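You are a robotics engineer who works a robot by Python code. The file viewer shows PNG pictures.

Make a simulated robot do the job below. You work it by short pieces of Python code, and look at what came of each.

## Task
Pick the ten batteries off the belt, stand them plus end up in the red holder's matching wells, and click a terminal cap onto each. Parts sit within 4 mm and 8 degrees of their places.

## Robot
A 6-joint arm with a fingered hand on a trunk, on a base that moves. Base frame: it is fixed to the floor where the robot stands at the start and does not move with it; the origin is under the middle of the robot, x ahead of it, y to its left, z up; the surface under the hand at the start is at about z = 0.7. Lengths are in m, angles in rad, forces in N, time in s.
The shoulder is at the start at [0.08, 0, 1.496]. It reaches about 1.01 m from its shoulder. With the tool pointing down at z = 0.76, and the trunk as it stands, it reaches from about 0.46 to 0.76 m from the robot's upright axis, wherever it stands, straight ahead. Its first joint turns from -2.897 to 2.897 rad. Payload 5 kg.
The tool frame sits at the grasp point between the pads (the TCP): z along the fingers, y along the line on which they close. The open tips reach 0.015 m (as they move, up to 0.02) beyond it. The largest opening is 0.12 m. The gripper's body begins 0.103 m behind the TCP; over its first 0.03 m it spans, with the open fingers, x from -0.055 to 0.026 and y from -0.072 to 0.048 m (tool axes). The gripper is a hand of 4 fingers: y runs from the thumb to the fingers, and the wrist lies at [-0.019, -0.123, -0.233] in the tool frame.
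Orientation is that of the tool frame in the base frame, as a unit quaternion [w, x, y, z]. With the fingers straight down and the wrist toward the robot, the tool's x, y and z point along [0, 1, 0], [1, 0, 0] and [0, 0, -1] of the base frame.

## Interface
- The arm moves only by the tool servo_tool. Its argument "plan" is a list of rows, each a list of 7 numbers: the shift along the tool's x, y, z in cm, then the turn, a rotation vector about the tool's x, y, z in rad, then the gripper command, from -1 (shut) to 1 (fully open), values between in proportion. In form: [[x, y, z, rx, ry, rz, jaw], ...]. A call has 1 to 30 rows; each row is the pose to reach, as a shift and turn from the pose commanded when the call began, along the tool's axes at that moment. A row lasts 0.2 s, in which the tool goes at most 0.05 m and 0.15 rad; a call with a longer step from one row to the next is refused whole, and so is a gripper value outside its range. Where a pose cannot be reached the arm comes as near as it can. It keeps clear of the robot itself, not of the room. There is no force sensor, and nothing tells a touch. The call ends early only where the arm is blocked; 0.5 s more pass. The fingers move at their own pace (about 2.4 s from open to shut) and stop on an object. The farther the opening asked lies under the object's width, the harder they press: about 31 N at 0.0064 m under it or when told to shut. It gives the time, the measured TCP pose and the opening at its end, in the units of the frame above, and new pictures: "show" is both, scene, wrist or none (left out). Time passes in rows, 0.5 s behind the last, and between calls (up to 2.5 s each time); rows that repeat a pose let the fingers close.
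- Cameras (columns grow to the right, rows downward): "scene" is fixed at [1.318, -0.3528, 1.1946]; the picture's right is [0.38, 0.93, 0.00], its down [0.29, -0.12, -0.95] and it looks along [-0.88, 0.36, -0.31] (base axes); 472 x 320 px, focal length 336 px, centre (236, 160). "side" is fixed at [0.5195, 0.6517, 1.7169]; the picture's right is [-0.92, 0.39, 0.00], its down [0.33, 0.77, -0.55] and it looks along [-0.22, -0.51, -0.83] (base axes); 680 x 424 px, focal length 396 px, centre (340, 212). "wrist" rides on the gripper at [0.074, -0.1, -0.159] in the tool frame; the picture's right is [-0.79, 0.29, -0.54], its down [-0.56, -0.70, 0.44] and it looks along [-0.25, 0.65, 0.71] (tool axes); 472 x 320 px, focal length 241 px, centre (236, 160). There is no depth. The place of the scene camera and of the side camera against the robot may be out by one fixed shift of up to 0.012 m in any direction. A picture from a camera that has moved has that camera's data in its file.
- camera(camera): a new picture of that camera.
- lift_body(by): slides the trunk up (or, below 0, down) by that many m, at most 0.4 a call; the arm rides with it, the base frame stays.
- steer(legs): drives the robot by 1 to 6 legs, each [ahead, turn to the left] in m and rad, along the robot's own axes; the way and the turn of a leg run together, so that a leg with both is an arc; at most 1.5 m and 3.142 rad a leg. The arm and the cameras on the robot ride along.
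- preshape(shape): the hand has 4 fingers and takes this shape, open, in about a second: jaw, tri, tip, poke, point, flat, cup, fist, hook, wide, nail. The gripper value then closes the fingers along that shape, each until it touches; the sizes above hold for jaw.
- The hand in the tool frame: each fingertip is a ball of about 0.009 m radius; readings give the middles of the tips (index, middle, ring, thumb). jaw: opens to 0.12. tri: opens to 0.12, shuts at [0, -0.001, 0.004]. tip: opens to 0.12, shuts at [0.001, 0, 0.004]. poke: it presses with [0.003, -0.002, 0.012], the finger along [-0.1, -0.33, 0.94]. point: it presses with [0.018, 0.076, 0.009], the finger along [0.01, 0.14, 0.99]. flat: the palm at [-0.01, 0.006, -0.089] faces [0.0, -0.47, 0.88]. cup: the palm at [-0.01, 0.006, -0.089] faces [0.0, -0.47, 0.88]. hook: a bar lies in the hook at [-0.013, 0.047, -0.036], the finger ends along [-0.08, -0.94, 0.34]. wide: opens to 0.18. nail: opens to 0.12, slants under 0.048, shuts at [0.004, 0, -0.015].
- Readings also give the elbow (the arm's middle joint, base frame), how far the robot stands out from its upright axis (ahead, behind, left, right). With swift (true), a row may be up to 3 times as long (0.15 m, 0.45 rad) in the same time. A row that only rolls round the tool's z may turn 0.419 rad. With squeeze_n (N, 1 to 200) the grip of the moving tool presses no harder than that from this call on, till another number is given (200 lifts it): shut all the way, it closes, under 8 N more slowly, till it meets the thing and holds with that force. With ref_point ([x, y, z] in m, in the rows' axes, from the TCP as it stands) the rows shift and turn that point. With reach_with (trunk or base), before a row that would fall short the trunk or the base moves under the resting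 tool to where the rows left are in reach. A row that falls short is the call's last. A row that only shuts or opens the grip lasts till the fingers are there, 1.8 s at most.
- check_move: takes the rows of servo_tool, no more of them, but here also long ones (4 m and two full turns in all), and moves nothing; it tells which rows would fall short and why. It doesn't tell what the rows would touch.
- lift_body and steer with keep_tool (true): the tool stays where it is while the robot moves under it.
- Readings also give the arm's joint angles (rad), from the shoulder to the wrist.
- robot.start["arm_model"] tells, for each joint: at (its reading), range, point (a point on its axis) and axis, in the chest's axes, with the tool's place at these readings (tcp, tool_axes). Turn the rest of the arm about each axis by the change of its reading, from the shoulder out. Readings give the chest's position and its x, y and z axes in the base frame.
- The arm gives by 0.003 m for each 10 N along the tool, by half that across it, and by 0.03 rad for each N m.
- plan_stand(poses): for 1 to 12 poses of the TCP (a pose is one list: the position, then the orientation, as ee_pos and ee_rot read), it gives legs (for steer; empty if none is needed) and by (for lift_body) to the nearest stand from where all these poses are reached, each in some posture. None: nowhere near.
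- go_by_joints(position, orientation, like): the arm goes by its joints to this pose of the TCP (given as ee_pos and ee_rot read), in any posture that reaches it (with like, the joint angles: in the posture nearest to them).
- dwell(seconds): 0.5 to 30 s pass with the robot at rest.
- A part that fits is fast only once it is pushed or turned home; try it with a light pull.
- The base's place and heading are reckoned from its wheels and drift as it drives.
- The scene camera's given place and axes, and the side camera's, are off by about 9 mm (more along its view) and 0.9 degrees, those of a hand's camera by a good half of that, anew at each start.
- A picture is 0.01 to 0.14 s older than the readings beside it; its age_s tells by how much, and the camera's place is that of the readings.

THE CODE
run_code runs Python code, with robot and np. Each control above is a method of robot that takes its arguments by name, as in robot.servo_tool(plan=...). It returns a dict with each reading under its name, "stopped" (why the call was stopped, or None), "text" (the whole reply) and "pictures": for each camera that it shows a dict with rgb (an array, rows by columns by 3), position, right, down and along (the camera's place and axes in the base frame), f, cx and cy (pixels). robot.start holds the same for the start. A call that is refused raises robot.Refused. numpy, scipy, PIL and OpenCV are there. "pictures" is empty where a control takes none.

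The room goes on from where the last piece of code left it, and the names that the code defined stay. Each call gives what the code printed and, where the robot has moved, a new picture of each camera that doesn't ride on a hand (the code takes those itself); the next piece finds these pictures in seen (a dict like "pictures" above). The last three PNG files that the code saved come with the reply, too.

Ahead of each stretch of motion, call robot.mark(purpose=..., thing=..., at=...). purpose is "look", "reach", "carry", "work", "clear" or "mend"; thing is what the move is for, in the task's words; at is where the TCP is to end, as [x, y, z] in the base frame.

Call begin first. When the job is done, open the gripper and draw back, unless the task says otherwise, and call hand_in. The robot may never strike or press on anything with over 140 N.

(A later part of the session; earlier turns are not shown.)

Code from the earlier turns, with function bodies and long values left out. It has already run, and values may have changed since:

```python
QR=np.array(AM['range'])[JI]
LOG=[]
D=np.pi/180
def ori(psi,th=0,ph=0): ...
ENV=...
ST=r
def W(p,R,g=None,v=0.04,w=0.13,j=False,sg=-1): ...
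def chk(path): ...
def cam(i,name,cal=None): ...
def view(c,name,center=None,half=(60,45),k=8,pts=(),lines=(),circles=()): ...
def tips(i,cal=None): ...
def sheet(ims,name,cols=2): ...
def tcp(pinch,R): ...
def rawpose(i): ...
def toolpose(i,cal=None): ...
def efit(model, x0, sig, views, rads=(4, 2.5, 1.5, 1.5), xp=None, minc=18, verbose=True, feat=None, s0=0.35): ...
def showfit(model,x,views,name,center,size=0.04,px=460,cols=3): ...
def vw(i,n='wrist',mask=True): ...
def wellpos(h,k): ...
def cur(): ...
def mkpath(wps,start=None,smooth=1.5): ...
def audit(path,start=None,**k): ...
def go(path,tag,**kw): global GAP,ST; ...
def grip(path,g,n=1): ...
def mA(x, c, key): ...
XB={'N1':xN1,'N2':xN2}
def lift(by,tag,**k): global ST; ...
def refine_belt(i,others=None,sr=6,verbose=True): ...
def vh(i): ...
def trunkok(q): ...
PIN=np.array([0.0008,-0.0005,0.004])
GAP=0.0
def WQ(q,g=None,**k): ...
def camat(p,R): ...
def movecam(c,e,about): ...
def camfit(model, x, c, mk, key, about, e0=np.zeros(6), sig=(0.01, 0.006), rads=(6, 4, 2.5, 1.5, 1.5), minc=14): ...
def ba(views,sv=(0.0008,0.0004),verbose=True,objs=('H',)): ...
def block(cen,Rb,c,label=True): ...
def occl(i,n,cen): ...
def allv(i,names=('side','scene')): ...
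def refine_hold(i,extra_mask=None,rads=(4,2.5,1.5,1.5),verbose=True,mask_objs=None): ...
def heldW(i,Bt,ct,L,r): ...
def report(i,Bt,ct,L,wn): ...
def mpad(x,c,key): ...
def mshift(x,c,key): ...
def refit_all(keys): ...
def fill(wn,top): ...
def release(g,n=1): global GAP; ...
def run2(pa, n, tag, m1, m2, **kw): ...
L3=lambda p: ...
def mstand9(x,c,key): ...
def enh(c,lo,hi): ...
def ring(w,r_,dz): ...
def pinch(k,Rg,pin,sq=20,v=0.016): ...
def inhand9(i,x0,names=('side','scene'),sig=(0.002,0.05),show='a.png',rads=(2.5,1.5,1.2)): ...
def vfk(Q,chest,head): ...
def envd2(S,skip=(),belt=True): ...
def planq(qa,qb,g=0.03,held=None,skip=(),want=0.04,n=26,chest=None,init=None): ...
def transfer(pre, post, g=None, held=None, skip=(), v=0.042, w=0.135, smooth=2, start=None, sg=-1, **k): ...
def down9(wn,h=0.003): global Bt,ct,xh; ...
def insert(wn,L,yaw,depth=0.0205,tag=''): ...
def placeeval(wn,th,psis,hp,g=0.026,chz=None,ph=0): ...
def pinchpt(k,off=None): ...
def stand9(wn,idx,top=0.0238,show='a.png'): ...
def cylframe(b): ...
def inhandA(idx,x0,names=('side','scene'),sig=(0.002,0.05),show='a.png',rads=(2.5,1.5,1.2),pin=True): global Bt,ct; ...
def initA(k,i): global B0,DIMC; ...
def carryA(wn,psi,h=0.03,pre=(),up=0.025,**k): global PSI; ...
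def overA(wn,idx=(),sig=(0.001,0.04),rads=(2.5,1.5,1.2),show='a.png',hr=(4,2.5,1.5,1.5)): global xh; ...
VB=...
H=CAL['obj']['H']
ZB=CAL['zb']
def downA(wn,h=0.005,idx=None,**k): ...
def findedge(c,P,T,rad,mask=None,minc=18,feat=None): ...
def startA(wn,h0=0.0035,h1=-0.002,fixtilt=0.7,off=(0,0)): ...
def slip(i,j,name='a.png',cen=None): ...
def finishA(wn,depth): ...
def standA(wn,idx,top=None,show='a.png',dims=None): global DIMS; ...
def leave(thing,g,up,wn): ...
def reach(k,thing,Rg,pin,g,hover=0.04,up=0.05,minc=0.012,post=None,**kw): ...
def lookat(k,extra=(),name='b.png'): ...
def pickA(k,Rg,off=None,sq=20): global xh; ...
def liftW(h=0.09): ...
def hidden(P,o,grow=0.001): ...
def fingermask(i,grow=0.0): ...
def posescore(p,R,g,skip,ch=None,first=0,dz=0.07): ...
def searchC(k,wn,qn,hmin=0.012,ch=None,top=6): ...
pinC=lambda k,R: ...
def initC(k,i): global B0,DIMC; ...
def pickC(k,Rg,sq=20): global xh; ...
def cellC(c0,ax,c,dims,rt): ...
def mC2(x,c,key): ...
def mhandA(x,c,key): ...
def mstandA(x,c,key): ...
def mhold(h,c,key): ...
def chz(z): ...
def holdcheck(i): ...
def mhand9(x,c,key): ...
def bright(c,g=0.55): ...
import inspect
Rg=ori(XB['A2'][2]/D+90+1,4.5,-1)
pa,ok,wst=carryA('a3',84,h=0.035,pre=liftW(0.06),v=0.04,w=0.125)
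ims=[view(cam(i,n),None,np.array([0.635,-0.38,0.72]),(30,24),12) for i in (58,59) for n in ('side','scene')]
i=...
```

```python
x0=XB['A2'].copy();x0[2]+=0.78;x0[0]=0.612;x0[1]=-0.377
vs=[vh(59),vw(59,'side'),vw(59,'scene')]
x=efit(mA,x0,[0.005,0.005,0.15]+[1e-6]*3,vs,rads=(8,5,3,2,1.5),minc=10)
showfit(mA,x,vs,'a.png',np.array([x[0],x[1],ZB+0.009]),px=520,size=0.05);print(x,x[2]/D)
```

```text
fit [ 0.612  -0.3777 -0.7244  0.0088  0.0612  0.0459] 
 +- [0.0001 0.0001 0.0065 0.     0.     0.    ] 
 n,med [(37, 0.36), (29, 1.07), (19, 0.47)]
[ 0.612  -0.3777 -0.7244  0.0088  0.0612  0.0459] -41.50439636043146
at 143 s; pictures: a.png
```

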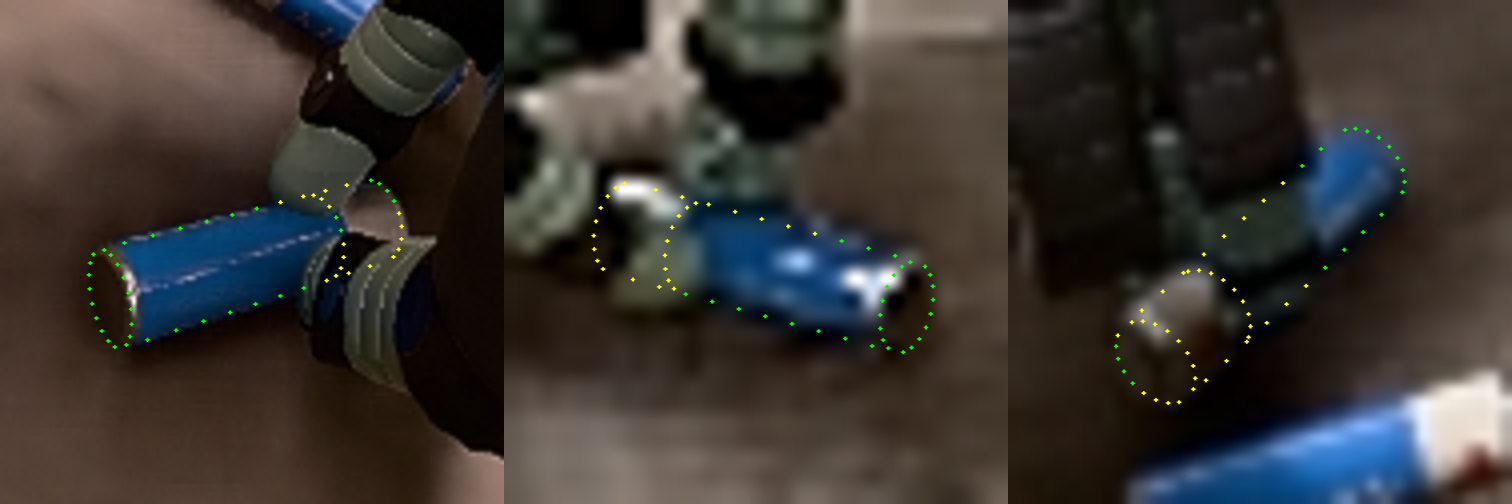

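```python
XB['A2']=x
b=np.array([np.cos(x[2]),np.sin(x[2]),0]);c0=np.r_[x[:2],ZB+0.009]
print(ENV['A1'])
ENV['A2']=('c',c0-b*0.025,c0+b*0.025,0.009)
for chh in (1.376,1.36,1.34):
  for th in (-10,-5,0,4.5,10,15):
    for ph in (-1,5,10):
        R=ori(x[2]/D+91,th,ph);s=posescore(tcp(pinchpt('A2',0.012),R),R,0.034,('A2',),chz(chh),dz=0.04)
        print(chh,th,ph,None if s is None else (s['q'].round(2).tolist(),round(s['hand'],3),s['at'],round(s['lim'],2),round(s['arm'],3),s['ok']))
```

```text
('c', array([ 0.6812, -0.3948,  0.7097]), array([ 0.6784, -0.3469,  0.7097]), 0.009)
1.376 -10 -1 None
1.376 -10 5 None
1.376 -10 10 None
1.376 -5 -1 None
1.376 -5 5 None
1.376 -5 10 None
1.376 0 -1 None
1.376 0 5 None
1.376 0 10 None
1.376 4.5 -1 None
1.376 4.5 5 None
1.376 4.5 10 None
1.376 10 -1 None
1.376 10 5 None
1.376 10 10 None
1.376 15 -1 None
1.376 15 5 None
1.376 15 10 None
1.36 -10 -1 None
1.36 -10 5 None
1.36 -10 10 None
1.36 -5 -1 None
1.36 -5 5 None
1.36 -5 10 None
1.36 0 -1 None
1.36 0 5 None
1.36 0 10 None
1.36 4.5 -1 None
1.36 4.5 5 None
1.36 4.5 10 None
1.36 10 -1 None
1.36 10 5 None
1.36 10 10 None
1.36 15 -1 None
1.36 15 5 None
1.36 15 10 None
1.34 -10 -1 None
1.34 -10 5 ([0.77, 0.84, 0.43, 0.61, -1.22, -1.9], np.float64(0.022), 'A1', np.float64(0.4), np.float64(0.063), np.True_)
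1.34 -10 10 ([0.74, 0.8, 0.53, 0.51, -1.24, -1.82], np.float64(0.021), 'A1', np.float64(0.5), np.float64(0.06), np.True_)
1.34 -5 -1 None
1.34 -5 5 None
1.34 -5 10 None
1.34 0 -1 None
1.34 0 5 None
1.34 0 10 None
1.34 4.5 -1 None
1.34 4.5 5 None
1.34 4.5 10 None
1.34 10 -1 None
1.34 10 5 None
1.34 10 10 None
1.34 15 -1 None
1.34 15 5 None
1.34 15 10 None
at 143 s; pictures: none, as the robot has not moved
```

```python
for chh in (1.32,1.30,1.28,1.26):
  for th in (0,4.5,10):
    for ph in (-1,2):
        R=ori(x[2]/D+91,th,ph);s=posescore(tcp(pinchpt('A2',0.012),R),R,0.034,('A2',),chz(chh),dz=0.04)
        print(chh,th,ph,None if s is None else (s['q'].round(2).tolist(),round(s['hand'],3),s['at'],round(s['lim'],2),round(s['arm'],3),s['ok']))
for chh in (1.376,1.395,1.415):
    for psi in (75,84,90,96):
        R=ori(psi,-85.5,0);s=posescore(tcp(wellpos(H,'a3')+[0,0,0.024],R),R,0.03,(),chz(chh))
        print(chh,psi,None if s is None else (s['q'].round(2).tolist(),round(s['hand'],3),s['at'],round(s['lim'],2),round(s['arm'],3),round(s['trunk'],2),s['ok']))
```

```text
1.32 0 -1 None
1.32 0 2 None
1.32 4.5 -1 None
1.32 4.5 2 None
1.32 10 -1 None
1.32 10 2 None
1.3 0 -1 None
1.3 0 2 None
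1.3 4.5 -1 None
1.3 4.5 2 None
1.3 10 -1 None
1.3 10 2 None
1.28 0 -1 None
1.28 0 2 None
1.28 4.5 -1 None
1.28 4.5 2 None
1.28 10 -1 None
1.28 10 2 None
1.26 0 -1 None
1.26 0 2 ([0.79, 1.0, 0.33, 0.62, -1.42, -1.77], np.float64(0.022), 'A1', np.float64(0.29), np.float64(0.057), np.False_)
1.26 4.5 -1 None
1.26 4.5 2 None
1.26 10 -1 None
1.26 10 2 None
1.376 75 ([-1.83, -0.07, 1.83, -1.49, -1.46, -0.15], np.float64(0.015), 'holder', np.float64(0.53), np.float64(0.094), np.float64(0.78), np.True_)
1.376 84 ([-1.83, -0.17, 1.93, -1.45, -1.3, -0.16], np.float64(0.015), 'holder', np.float64(0.46), np.float64(0.087), np.float64(0.78), np.True_)
1.376 90 ([-1.81, -0.24, 1.98, -1.43, -1.18, -0.17], np.float64(0.015), 'holder', np.float64(0.4), np.float64(0.085), np.float64(0.76), np.True_)
1.376 96 ([-1.78, -0.3, 2.04, -1.4, -1.05, -0.18], np.float64(0.014), 'holder', np.float64(0.34), np.float64(0.085), np.float64(0.73), np.True_)
1.395 75 ([-1.83, -0.07, 1.77, -1.49, -1.46, -0.09], np.float64(0.015), 'holder', np.float64(0.53), np.float64(0.103), np.float64(0.78), np.True_)
1.395 84 ([-1.83, -0.17, 1.87, -1.47, -1.3, -0.11], np.float64(0.015), 'holder', np.float64(0.51), np.float64(0.097), np.float64(0.78), np.True_)
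1.395 90 ([-1.81, -0.24, 1.93, -1.45, -1.18, -0.11], np.float64(0.015), 'holder', np.float64(0.45), np.float64(0.095), np.float64(0.76), np.True_)
1.395 96 ([-1.78, -0.3, 1.98, -1.43, -1.04, -0.11], np.float64(0.014), 'holder', np.float64(0.39), np.float64(0.095), np.float64(0.73), np.True_)
1.415 75 ([-1.83, -0.07, 1.71, -1.5, -1.45, -0.04], np.float64(0.015), 'holder', np.float64(0.54), np.float64(0.114), np.float64(0.78), np.True_)
1.415 84 ([-1.83, -0.17, 1.81, -1.48, -1.29, -0.05], np.float64(0.015), 'holder', np.float64(0.56), np.float64(0.108), np.float64(0.78), np.True_)
1.415 90 ([-1.81, -0.24, 1.87, -1.48, -1.17, -0.05], np.float64(0.015), 'holder', np.float64(0.5), np.float64(0.104), np.float64(0.76), np.True_)
1.415 96 ([-1.78, -0.3, 1.92, -1.47, -1.03, -0.05], np.float64(0.014), 'holder', np.float64(0.44), np.float64(0.102), np.float64(0.73), np.True_)
at 143 s; pictures: none, as the robot has not moved
```

```python
print(QR)
for psi in (48.5,42,36,30,24):
  for th in (-8,-4,0,4.5):
    o=[]
    for chh in (1.376,1.34,1.31,1.28,1.25):
        R=ori(psi,th,-1);s=posescore(tcp(pinchpt('A2',0.012),R),R,0.034,('A2',),chz(chh),dz=0.03)
        o.append(None if s is None else (round(float(s['q'][2]),2),round(float(s['arm']),3)))
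    print(psi,th,o)
for th in (-90,-94,-98):
    for psi in (75,84,96):
        R=ori(psi,th,0);s=posescore(tcp(wellpos(H,'a3')+[0,0,0.024],R),R,0.03,(),chz(1.39))
        print(th,psi,None if s is None else (s['q'].round(2).tolist(),round(s['hand'],3),s['at'],round(s['lim'],2),round(s['arm'],3),round(s['trunk'],2),s['ok']))
```

```text
[[-2.8623  2.8623]
 [-1.1519  2.1642]
 [ 0.0349  2.5656]
 [-2.8623  2.8623]
 [-2.0071  2.0071]
 [-3.002   3.002 ]]
48.5 -8 [None, None, (0.48, 0.042), (0.68, 0.011), (0.82, -0.013)]
48.5 -4 [None, None, None, (0.47, 0.04), (0.66, 0.01)]
48.5 0 [None, None, None, None, (0.41, 0.04)]
48.5 4.5 [None, None, None, None, None]
42 -8 [None, (0.42, 0.047), (0.67, 0.022), (0.81, -0.009), (0.92, -0.031)]
42 -4 [None, None, (0.44, 0.045), (0.66, 0.015), (0.8, -0.011)]
42 0 [None, None, None, (0.42, 0.044), (0.63, 0.014)]
42 4.5 [None, None, None, None, None]
36 -8 [None, (0.61, 0.034), (0.79, 0.004), (0.91, -0.024), (1.01, -0.045)]
36 -4 [None, (0.34, 0.053), (0.63, 0.027), (0.79, -0.005), (0.9, -0.027)]
36 0 [None, None, (0.35, 0.051), (0.62, 0.021), (0.77, -0.006)]
36 4.5 [None, None, None, None, (0.56, 0.023)]
30 -8 [(0.46, 0.044), (0.74, 0.023), (0.88, -0.008), (0.99, -0.034), (1.08, -0.055)]
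30 -4 [None, (0.58, 0.037), (0.76, 0.008), (0.89, -0.02), (0.99, -0.041)]
30 0 [None, None, (0.59, 0.032), (0.76, -0.0), (0.88, -0.023)]
30 4.5 [None, None, None, (0.55, 0.029), (0.72, 0.002)]
24 -8 [(0.62, 0.036), (0.84, 0.01), (0.96, -0.017), (1.07, -0.043), (1.15, -0.066)]
24 -4 [(0.4, 0.048), (0.71, 0.027), (0.86, -0.005), (0.97, -0.032), (1.07, -0.053)]
24 0 [None, (0.53, 0.039), (0.73, 0.012), (0.86, -0.017), (0.97, -0.038)]
24 4.5 [None, None, (0.52, 0.036), (0.71, 0.007), (0.84, -0.017)]
-90 75 ([-1.84, -0.07, 1.73, -1.56, -1.45, -0.09], np.float64(0.014), 'holder', np.float64(0.55), np.float64(0.101), np.float64(0.79), np.True_)
-90 84 ([-1.83, -0.17, 1.83, -1.54, -1.29, -0.09], np.float64(0.013), 'holder', np.float64(0.54), np.float64(0.094), np.float64(0.78), np.True_)
-90 96 ([-1.79, -0.3, 1.94, -1.53, -1.04, -0.08], np.float64(0.012), 'holder', np.float64(0.43), np.float64(0.091), np.float64(0.74), np.True_)
-94 75 ([-1.84, -0.06, 1.68, -1.62, -1.45, -0.08], np.float64(0.012), 'holder', np.float64(0.55), np.float64(0.101), np.float64(0.79), np.True_)
-94 84 ([-1.84, -0.17, 1.78, -1.62, -1.29, -0.07], np.float64(0.011), 'holder', np.float64(0.59), np.float64(0.094), np.float64(0.79), np.True_)
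-94 96 ([-1.79, -0.3, 1.89, -1.62, -1.04, -0.03], np.float64(0.01), 'holder', np.float64(0.47), np.float64(0.09), np.float64(0.74), np.True_)
-98 75 ([-1.84, -0.06, 1.63, -1.68, -1.45, -0.07], np.float64(0.01), 'holder', np.float64(0.56), np.float64(0.101), np.float64(0.79), np.True_)
-98 84 ([-1.84, -0.16, 1.73, -1.69, -1.29, -0.05], np.float64(0.009), 'holder', np.float64(0.63), np.float64(0.094), np.float64(0.79), np.True_)
-98 96 ([-1.79, -0.3, 1.84, -1.72, -1.04, 0.01], np.float64(0.008), 'holder', np.float64(0.52), np.float64(0.089), np.float64(0.74), np.True_)
at 143 s; pictures: none, as the robot has not moved
```

```python
Rg=ori(47.5,-7,-1);pg=tcp(pinchpt('A2',0.013),Rg)
p,R,ch,q=cur()
pa=release(0.034)+mkpath([W(p+[0,0,0.03],R,v=0.02),W(pg+[0,0,0.075],ori(25,-3,-1)),W(pg+[0,0,0.10],Rg)],smooth=1.5)
Q,wst=audit(pa,skip=('A2',));ok=chk(pa)
print(posescore(pg,Rg,0.034,('A2',),chz(1.306),dz=0.03))
if ok:
    robot.mark(purpose='mend',thing='blue cell',at=L3(pg));go(pa,'A2open');i=len(LOG)-1;refine_belt(i,VB)
    vs=[vh(i),vw(i,'side'),vw(i,'scene')]
    x=efit(mA,XB['A2'],[0.005,0.005,0.1]+[1e-6]*3,vs,rads=(5,3,2,1.5),minc=10)
    showfit(mA,x,vs,'a.png',np.array([x[0],x[1],ZB+0.009]),px=520,size=0.06);print(x,x[2]/D)
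```

```text
rows 10 q end [ 0.81  0.8   0.68  0.68 -1.44 -1.76] lim margin [2.05 1.36 0.53 2.19 0.57 1.24] min|q6| 0.96 max dq [0.   0.04 0.11 0.03 0.07 0.13]
  close: {('hand', 'A1'): (0.014, 0)}
  check: every row is in reach
{'q': array([ 0.8099,  0.8563,  0.471 ,  0.6941, -1.3263, -1.8531]), 'hand': np.float64(0.021309688024610002), 'at': 'A1', 'lim': np.float64(0.43610003623076526), 'trunk': np.float64(1.0691241074227373), 'arm': np.float64(0.04243101037337327), 'ok': np.True_}
# 60 t 146.3 pos [0.6211, -0.3863, 0.8156] gap 0.0362 tips [0.0004, 0.0263, 0.005] [0.0, -0.0268, 0.0033] q [0.812, 0.801, 0.0, 0.667, 0.675, -1.442, -1.77] chest [-0.0004, -0.0002, 1.3761] stopped None
  err mm [-1.4  0.1 -1.6] deg [-0.07  0.1   0.42]
  belt refine 60 105 [ 0.87 -0.57  0.18  1.18  0.53  0.24]
fit [ 0.6155 -0.3776 -0.887   0.0088  0.0612  0.0459] 
 +- [0.0001 0.0001 0.0058 0.     0.     0.    ] 
 n,med [(56, 0.35), (56, 0.86), (55, 0.27)]
[ 0.6155 -0.3776 -0.887   0.0088  0.0612  0.0459] -50.81972274863746
at 146 s; pictures: scene, side, a.png
```

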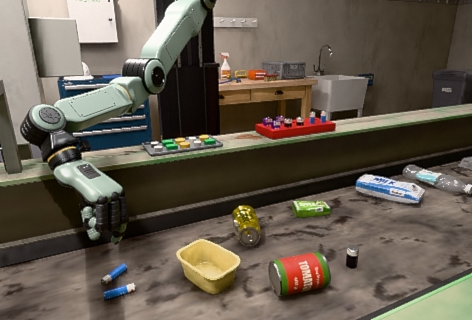

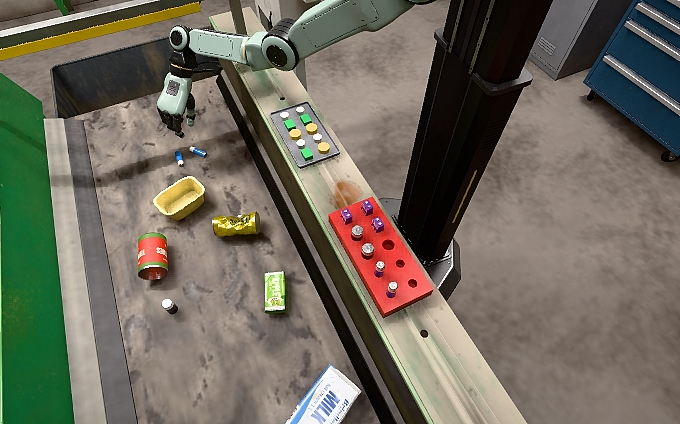

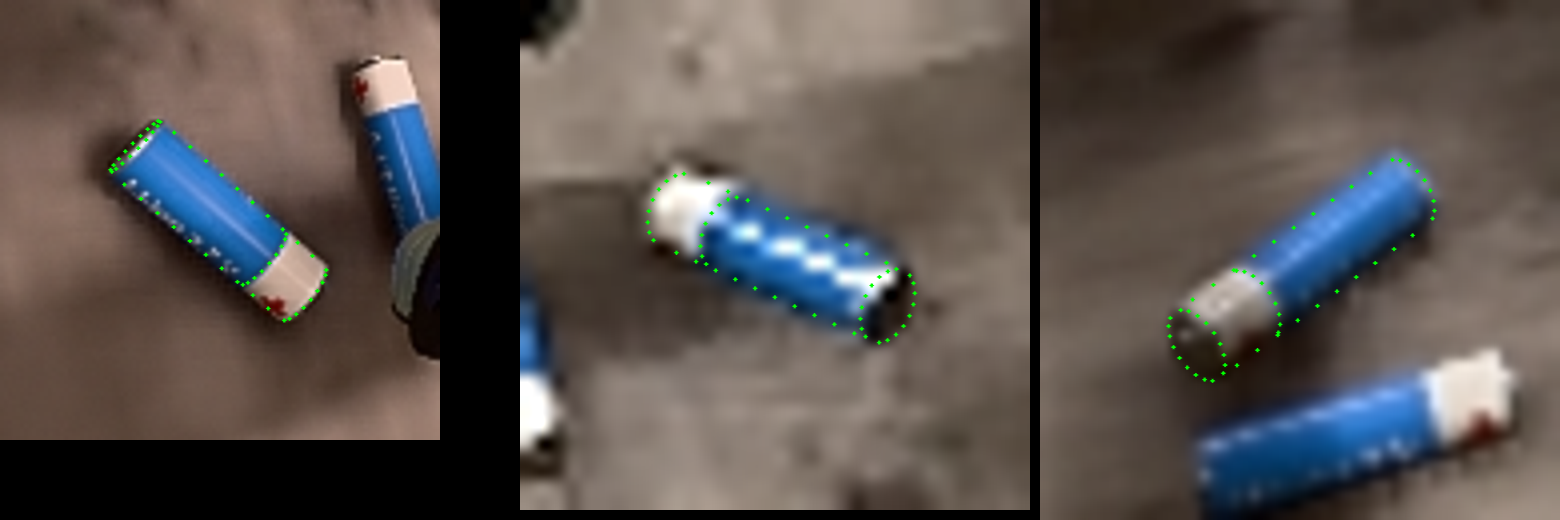

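```python
XB['A2']=x
lift(-0.06,'A2down');i=len(LOG)-1;refine_belt(i,VB);lookat('A2')
Rg=ori(XB['A2'][2]/D+90+1,-5,-1);pg=tcp(pinchpt('A2',0.013),Rg)
print(posescore(pg,Rg,0.034,('A2',),dz=0.03),XB['A2'])
```

```text
# 61 t 147.6 pos [0.6216, -0.3859, 0.7557] gap 0.0362 tips [0.0004, 0.0263, 0.005] [0.0, -0.0268, 0.0033] q [0.812, 0.799, 0.0, 0.674, 0.675, -1.443, -1.765] chest [0.0003, -0.0012, 1.3153] stopped None
  belt refine 61 38 [ 0.53 -0.01  0.04  0.37  0.52  0.47]
fit [ 0.6163 -0.378  -0.8764  0.0088  0.0612  0.0459] 
 +- [0.0001 0.0001 0.0053 0.     0.     0.    ] 
 n,med [(46, 0.29), (52, 1.11), (42, 0.88)]
[ 0.6155 -0.3776 -0.887   0.0088  0.0612  0.0459]
{'q': array([ 0.8083,  0.8446,  0.4663,  0.6952, -1.2672, -1.7495]), 'hand': np.float64(0.016687001567109436), 'at': 'A1', 'lim': np.float64(0.4313728966849493), 'trunk': np.float64(1.0542506689462767), 'arm': np.float64(0.04468558051107907), 'ok': np.True_} [ 0.6163 -0.378  -0.8764  0.0088  0.0612  0.0459]
at 148 s; pictures: scene, side, b.png
```

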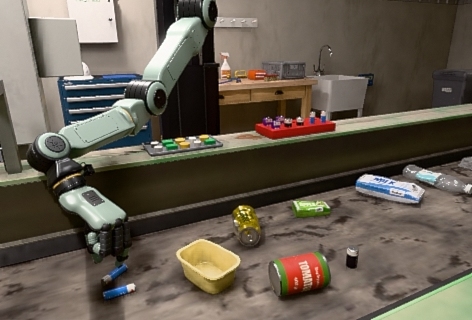

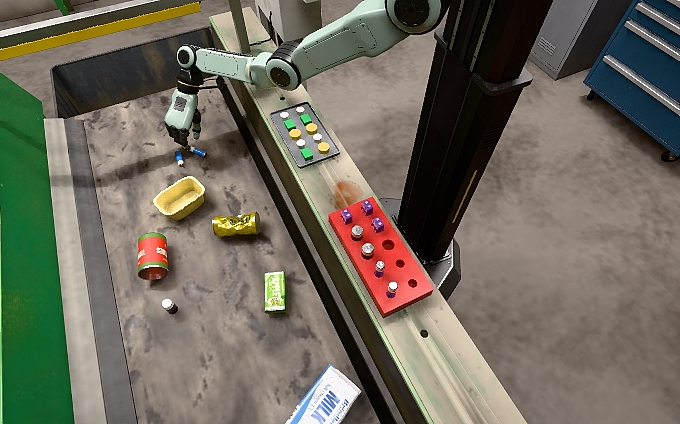

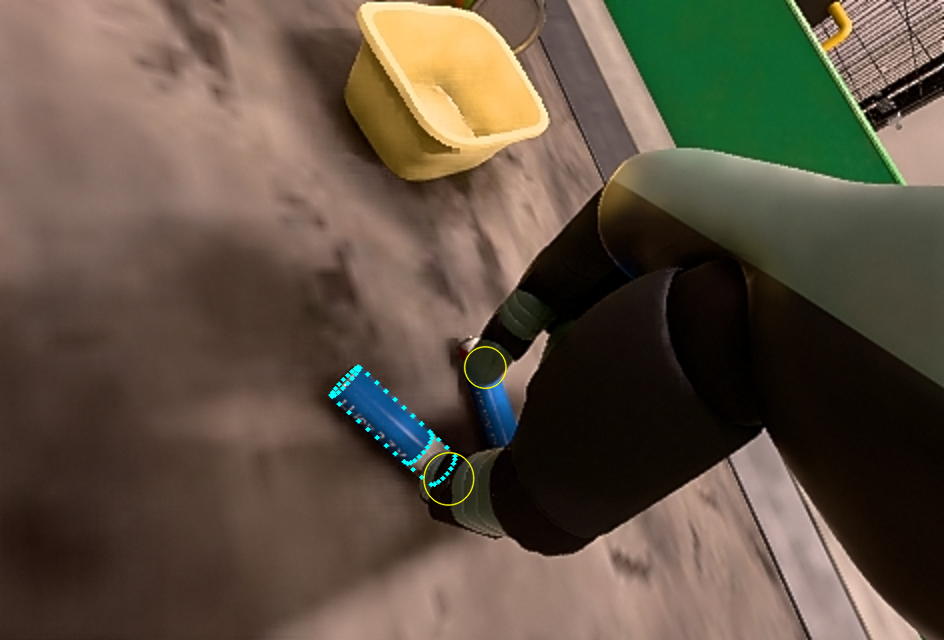

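```python
def pinch2(k,Rg,pin,sq=16,v=0.016,zmax=14.3):
    pg=tcp(pin,Rg);pa=mkpath([W(pg+[0,0,0.012],Rg,v=v,w=0.08),W(pg,Rg,v=0.006)],smooth=1);audit(pa,skip=(k,));assert chk(pa)
    go(pa,k+'low');i=len(LOG)-1;refine_belt(i,VB);t=tips(i);z=[(a[2]-ZB)*1000 for a in t];m=(t[0]+t[1])/2;print('tips z',np.round(z,1),'mid-pin',((m-pin)*1000).round(1))
    dz=0 if np.mean(z)<zmax else (np.mean(z)-13.2)/1000
    p,R=cur()[:2]
    if dz>0: pa=[(p-[0,0,dz],R,GAP)]*2;pa=grip(pa,0)
    else: pa=[(p,R,0)]
    go(pa,k+'grip',squeeze_n=sq);ENV.pop(k,None);i=len(LOG)-1;refine_belt(i,VB);print('tips z',[round((t[2]-ZB)*1000,1) for t in tips(i)]);return i
i=pinch2('A2',Rg,pinchpt('A2',0.013)-[0,0,0.0003],sq=17)
xh=inhandA([i],initA('A2',i),names=(),sig=(0.001,0.015))
```

```text
rows 5 q end [ 0.81  0.85  0.46  0.7  -1.27 -1.75] lim margin [2.05 1.32 0.43 2.17 0.59 1.25] min|q6| 1.27 max dq [0.   0.02 0.07 0.01 0.07 0.03]
  close: {('hand', 'A1'): (0.017, 4)}
  check: every row is in reach
# 62 t 149.0 pos [0.6266, -0.3879, 0.7174] gap 0.0362 tips [0.0004, 0.0263, 0.005] [0.0, -0.0268, 0.0033] q [0.812, 0.855, 0.0, 0.443, 0.7, -1.258, -1.759] chest [0.0005, -0.0012, 1.3153] stopped None
  err mm [ 0.3 -0.5  0.3] deg [ 0.06 -0.06 -0.08]
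  belt refine 62 32 [ 0.21 -0.25  0.37 -0.23  0.34  0.18]
tips z [12.9 13.6] mid-pin [ 0.7 -0.4  0.4]
# 63 t 150.5 pos [0.6266, -0.388, 0.717] gap 0.0152 tips [0.0017, 0.0135, 0.0038] [-0.0005, -0.0176, 0.0031] q [0.812, 0.853, 0.0, 0.445, 0.7, -1.258, -1.759] chest [0.0007, -0.0014, 1.3153] stopped None
  err mm [ 0.2 -0.4 -0.7] deg [-0.02  0.02 -0.02]
  belt refine 63 34 [ 0.24 -0.32  0.4  -0.3   0.32  0.17]
tips z [np.float64(13.2), np.float64(13.5)]
  wrist only [ 0.0137 -0.0003  0.0082 -0.0167  0.0117]
fit [ 0.0137 -0.0003  0.0082 -0.0168  0.0119] 
 +- [0.0002 0.0003 0.0005 0.0091 0.0068] 
 n,med [(50, 0.2)]
  pinch in cell frame mm [-1.7  5.7 12.8] axis [-0.9975 -0.0046  0.0699]
at 151 s; pictures: scene, side, a.png
```

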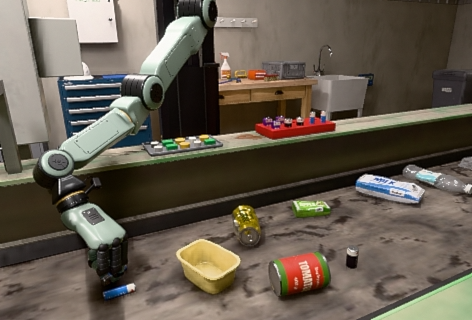

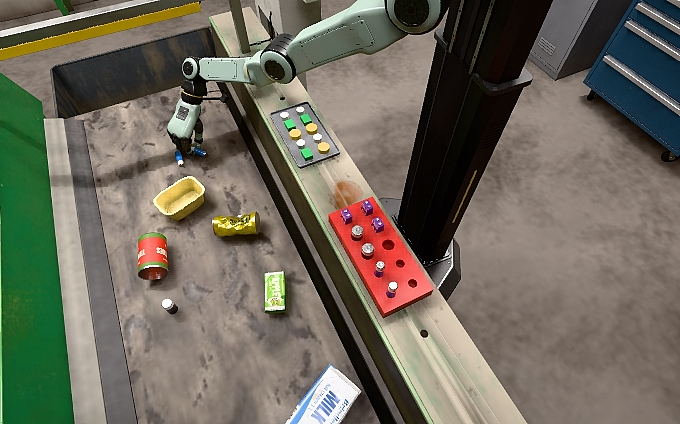

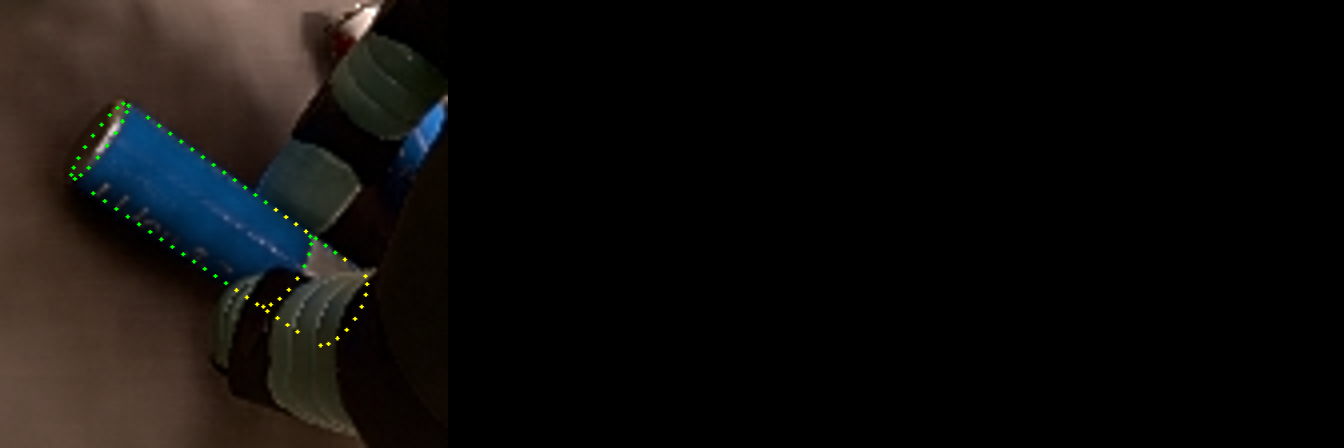

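```python
robot.mark(purpose='carry',thing='blue cell',at=L3(wellpos(H,'a3')+[0,0,0.025]))
lift(0.10,'A2up');i=len(LOG)-1
xh=inhandA([i],xh,names=(),sig=(0.001,0.04))
pa,ok,wst=carryA('a3',84,h=0.035,pre=[],v=0.042,w=0.13);print(len(pa),ok,{k:v for k,v in wst.items() if v[0]<0.03})
```

```text
# 64 t 152.3 pos [0.6244, -0.3878, 0.8171] gap 0.0132 tips [0.0026, 0.0131, 0.0045] [-0.0005, -0.0176, 0.0031] q [0.81, 0.853, 0.0, 0.445, 0.7, -1.258, -1.759] chest [0.0005, -0.0005, 1.4156] stopped None
  wrist only [ 0.0141 -0.0014  0.0084 -0.0278  0.0627]
fit [ 0.0148 -0.0019  0.0075  0.0209  0.1023] 
 +- [0.0003 0.0004 0.0006 0.0124 0.0093] 
 n,med [(51, 0.29)]
  pinch in cell frame mm [-1.5  5.2 13.2] axis [-0.9906  0.0857  0.1071]
rows 27 q end [-1.85 -0.16  1.8  -1.69 -1.31 -0.03] lim margin [1.01 0.99 0.38 1.17 0.32 1.29] min|q6| 1.26 max dq [0.15 0.09 0.2  0.12 0.09 0.11]
  close: {('hand', 'holder'): (0.033, 26)}
  check: every row is in reach
27 True {}
at 152 s; pictures: scene, side, a.png
```

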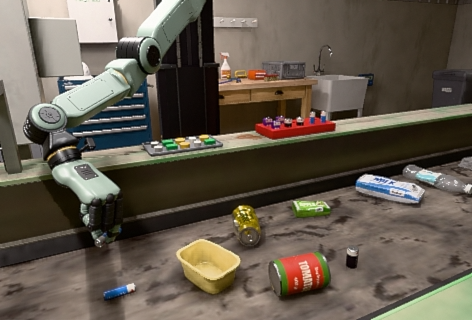

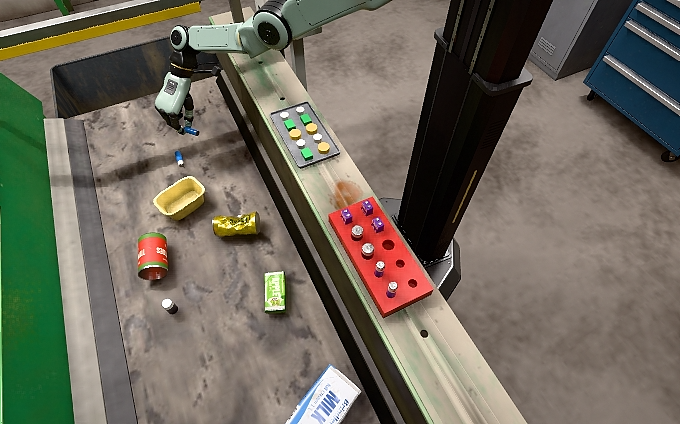

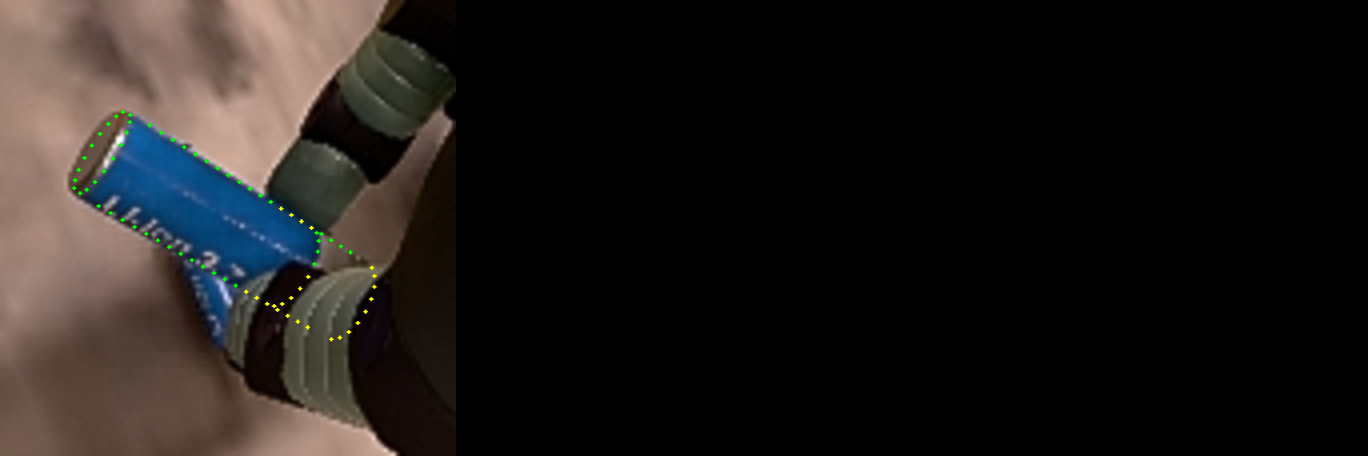

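```python
go(pa,'a3over');e=overA('a3',rads=(4,2.5,1.5,1.2),sig=(0.0015,0.07))
```

```text
# 65 t 158.1 pos [0.237, 0.3985, 1.0081] gap 0.0137 tips [0.0026, 0.0131, 0.0045] [0.0016, -0.0157, 0.0032] q [-1.857, -0.161, 0.0, 1.799, -1.695, -1.314, -0.033] chest [-0.0003, 0.0003, 1.4168] stopped None
  err mm [-0.8 -0.5 -1.2] deg [-0.18 -0.03  0.01]
  bottom-well mm [-0.78 -0.64 33.83] tilt deg [-0.02  0.18] yaw -9.48
  camfit 65 [ 0.1  0.   0.6  0.5 -0.4  0.7] 45 0.14
  sd [0.9533 1.1814 1.1674 0.3091 0.2179 0.065 ]
  wrist only [ 0.0173 -0.0018  0.0055  0.0732  0.066 ]
fit [ 0.0163 -0.0011  0.007   0.0219  0.0296] 
 +- [0.0001 0.0001 0.0002 0.0058 0.0051] 
 n,med [(49, 0.44), (64, 0.22), (55, 0.15)]
  pinch in cell frame mm [-0.4  4.6 13.7] axis [-0.994   0.0131  0.1085]
  bottom-well mm [-1.14  2.92 31.72] tilt deg [-0.65 -3.93] yaw -9.51
at 158 s; pictures: scene, side, a.png, b.png
```

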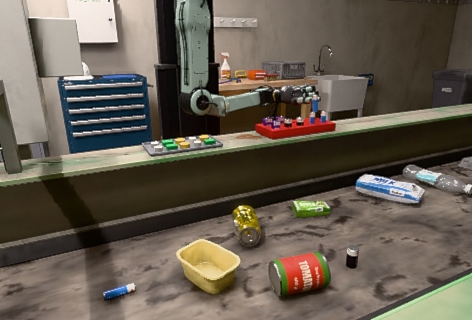

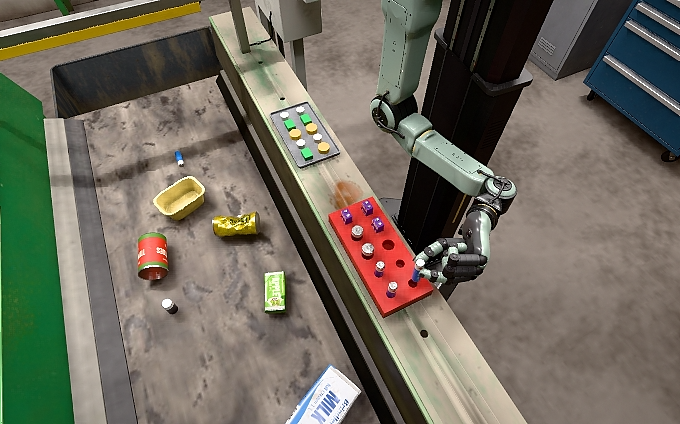

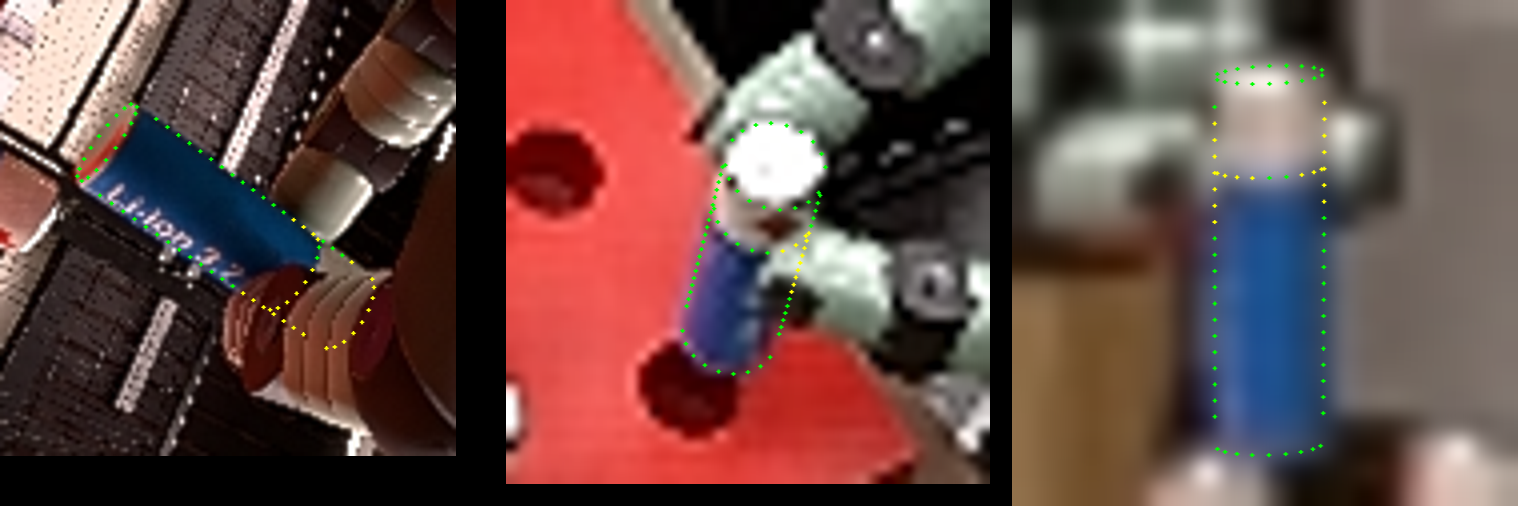

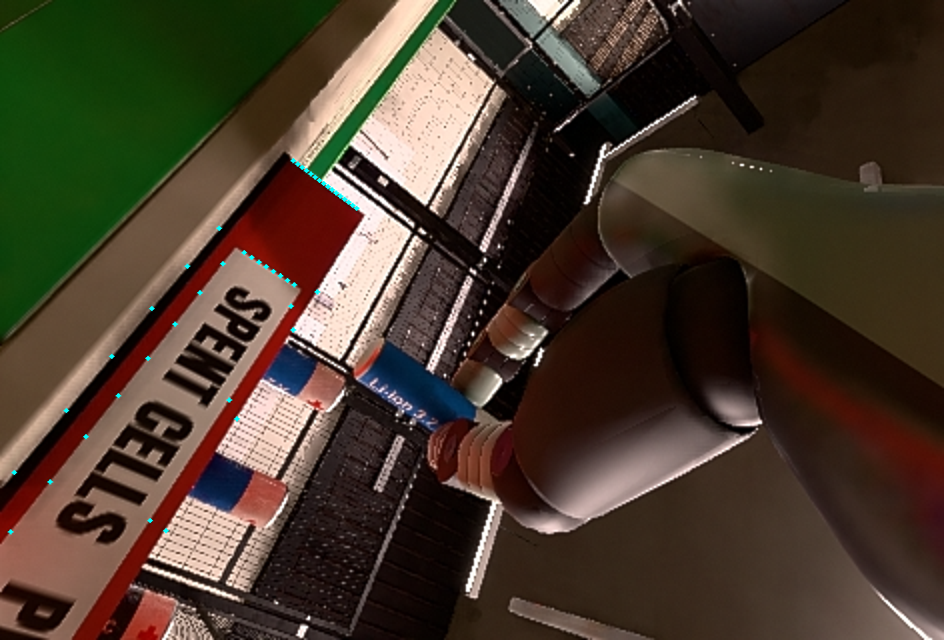

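```python
e=downA('a3',h=0.0055)
```

```text
rows 4 q end [-1.85 -0.16  1.74 -1.67 -1.31 -0.04] lim margin [1.01 0.99 0.78 1.18 0.69 2.95] min|q6| 1.31 max dq [0.   0.   0.02 0.02 0.   0.02]
  close: {}
  check: every row is in reach
# 66 t 159.2 pos [0.2386, 0.3997, 0.9799] gap 0.0137 tips [0.0026, 0.0131, 0.0045] [0.0016, -0.0157, 0.0032] q [-1.848, -0.157, 0.0, 1.744, -1.667, -1.306, -0.042] chest [-0.0002, 0.0003, 1.4168] stopped None
  err mm [ 1.4  1.2 -0.4] deg [ 0.14 -0.04 -0.08]
  bottom-well mm [1.49 1.23 5.07] tilt deg [-0.05 -0.14] yaw -9.57
  camfit 66 [ 0.9 -1.   0.4  0.5  0.2 -0.1] 63 1.49
  sd [1.0637 1.1882 1.1921 0.4172 0.2584 0.1007]
  wrist only [ 0.0159 -0.0009  0.0069  0.021   0.036 ]
fit [ 0.0161 -0.0008  0.0072  0.0139  0.0249] 
 +- [0.0001 0.0001 0.0001 0.0049 0.0043] 
 n,med [(48, 0.43), (64, 0.19), (55, 0.23), (29, 0.33), (63, 0.48), (54, 0.56)]
  pinch in cell frame mm [-0.6  4.7 13.6] axis [-0.9949  0.0084  0.1005]
  bottom-well mm [1.46 1.34 5.4 ] tilt deg [-0.49 -0.28] yaw -9.6
at 159 s; pictures: scene, side, a.png, b.png
```

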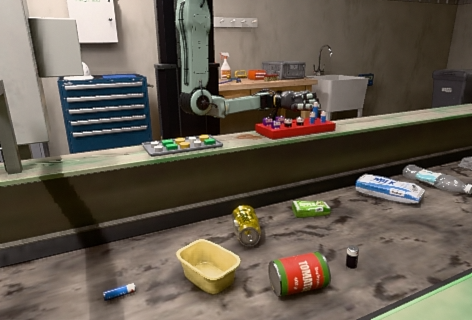

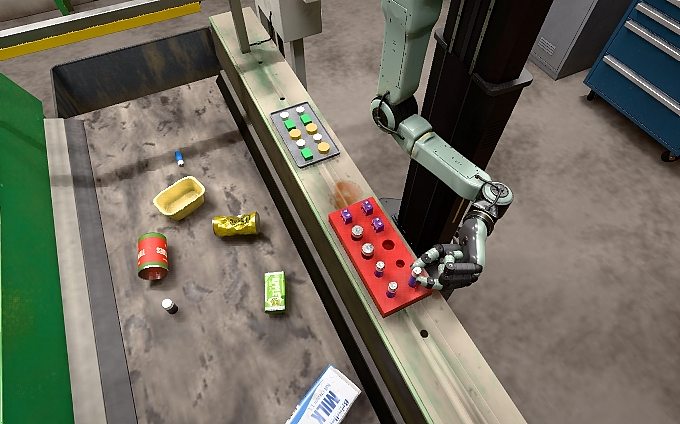

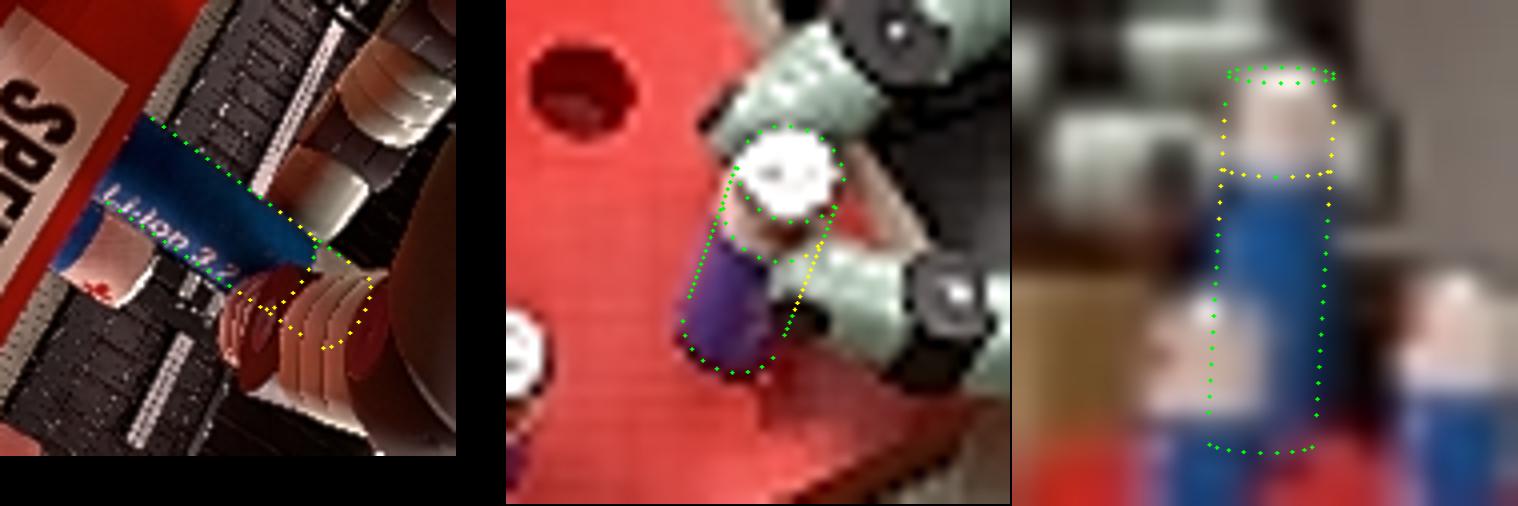

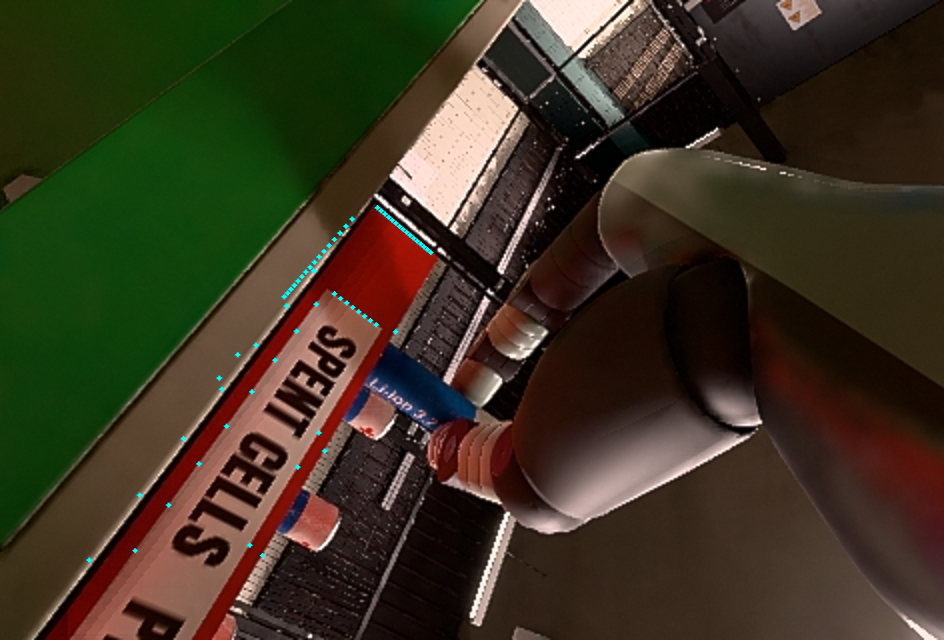

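```python
i0=len(LOG)-1
i=startA('a3',h0=0.0038,off=(0.0003,0.0003));slip(i0,i)
```

```text
# 67 t 160.3 pos [0.2383, 0.398, 0.974] gap 0.0137 tips [0.0026, 0.0131, 0.0045] [0.0013, -0.0158, 0.0024] q [-1.854, -0.161, 0.0, 1.726, -1.663, -1.312, -0.028] chest [-0.0002, 0.0002, 1.4168] stopped None
  err mm [ 0.5 -1.4  0. ] deg [-0.13 -0.04  0.04]
  bottom-well mm [ 0.75 -1.2  -1.99] tilt deg [-0.18  0.05] yaw -9.56
at 160 s; pictures: scene, side, a.png
```

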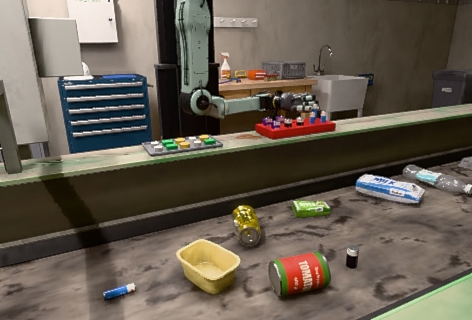

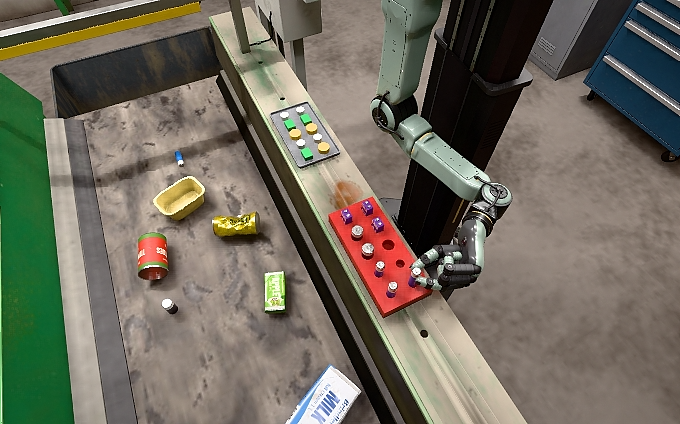

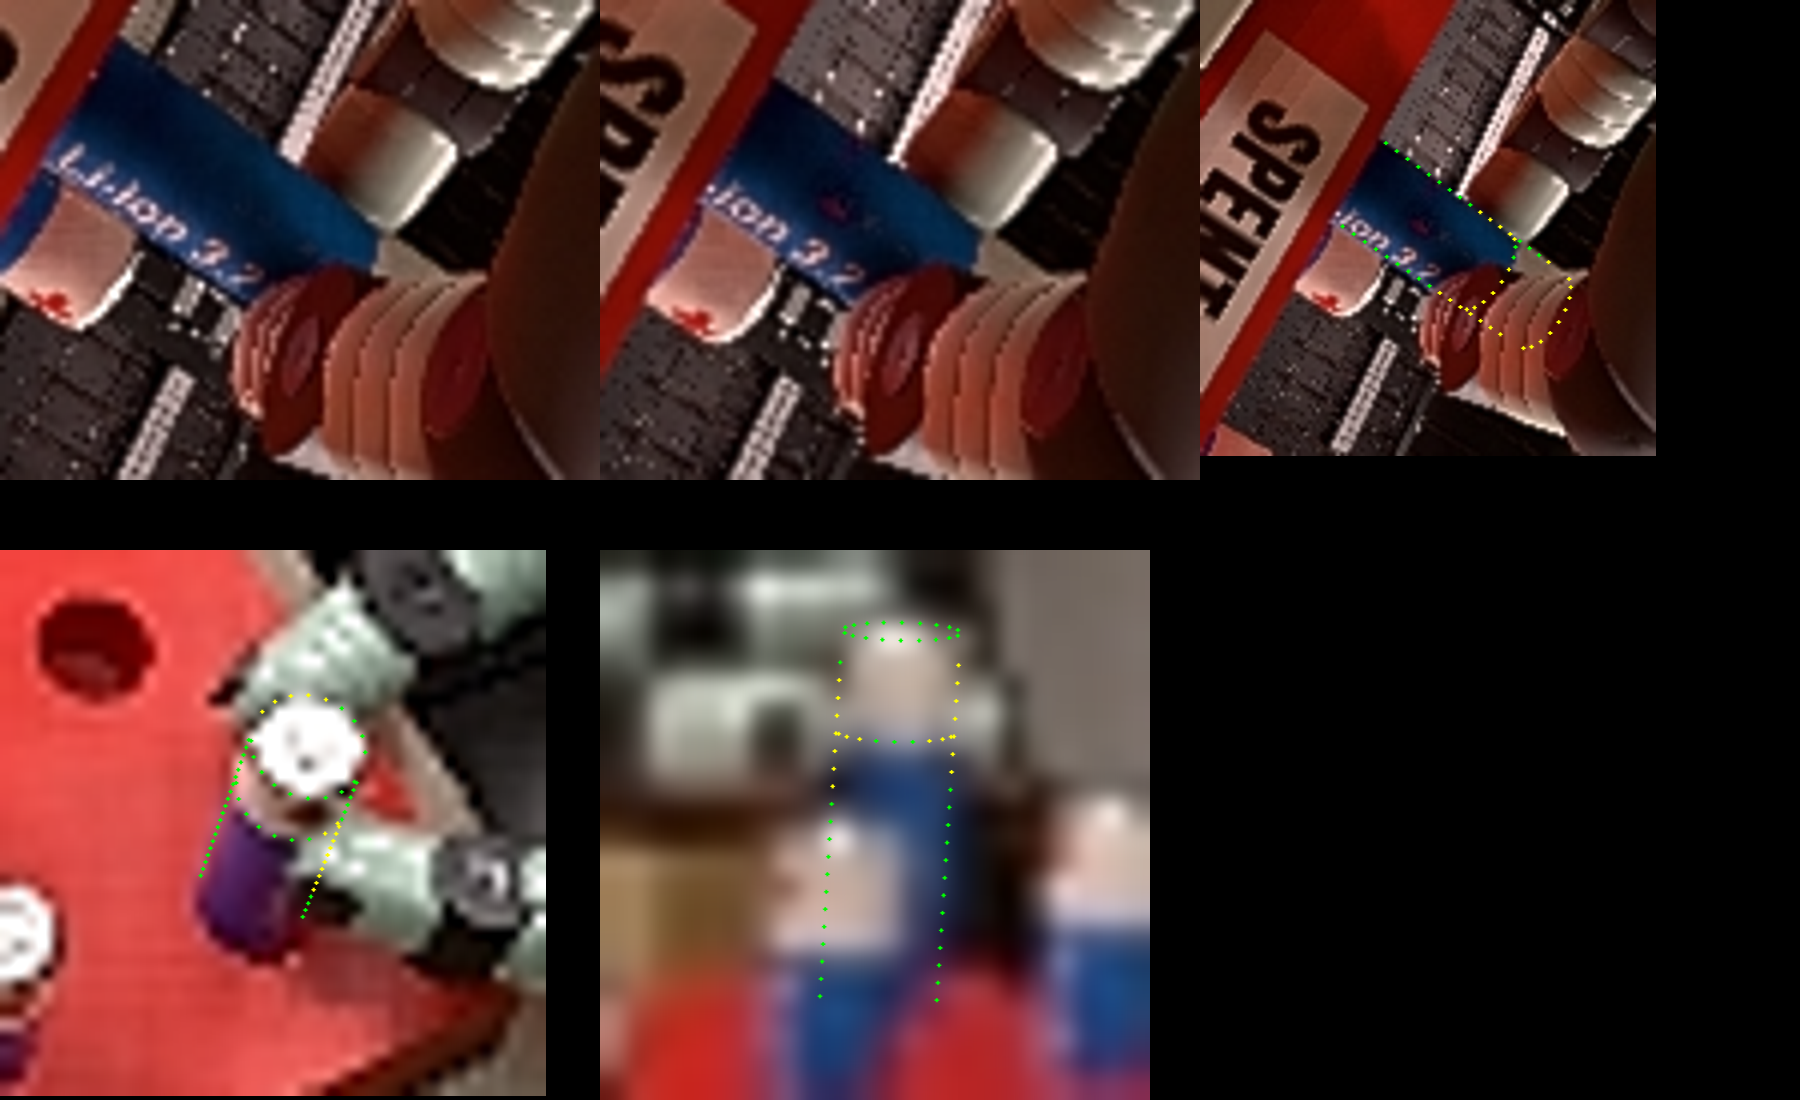

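```python
i0=len(LOG)-1
i=finishA('a3',0.019);slip(i0,i)
```

```text
# 68 t 161.4 pos [0.2368, 0.3997, 0.956] gap 0.0137 tips [0.0026, 0.0131, 0.0045] [0.0013, -0.0158, 0.0024] q [-1.855, -0.148, 0.0, 1.665, -1.677, -1.319, 0.023] chest [-0.0001, 0.0003, 1.4168] stopped None
  err mm [-0.9  0.7 -0.1] deg [-0.02 -0.19 -0.04]
  bottom-well mm [ -0.74   0.69 -19.11] tilt deg [-0.24  0.04] yaw -9.6
at 161 s; pictures: scene, side, a.png
```

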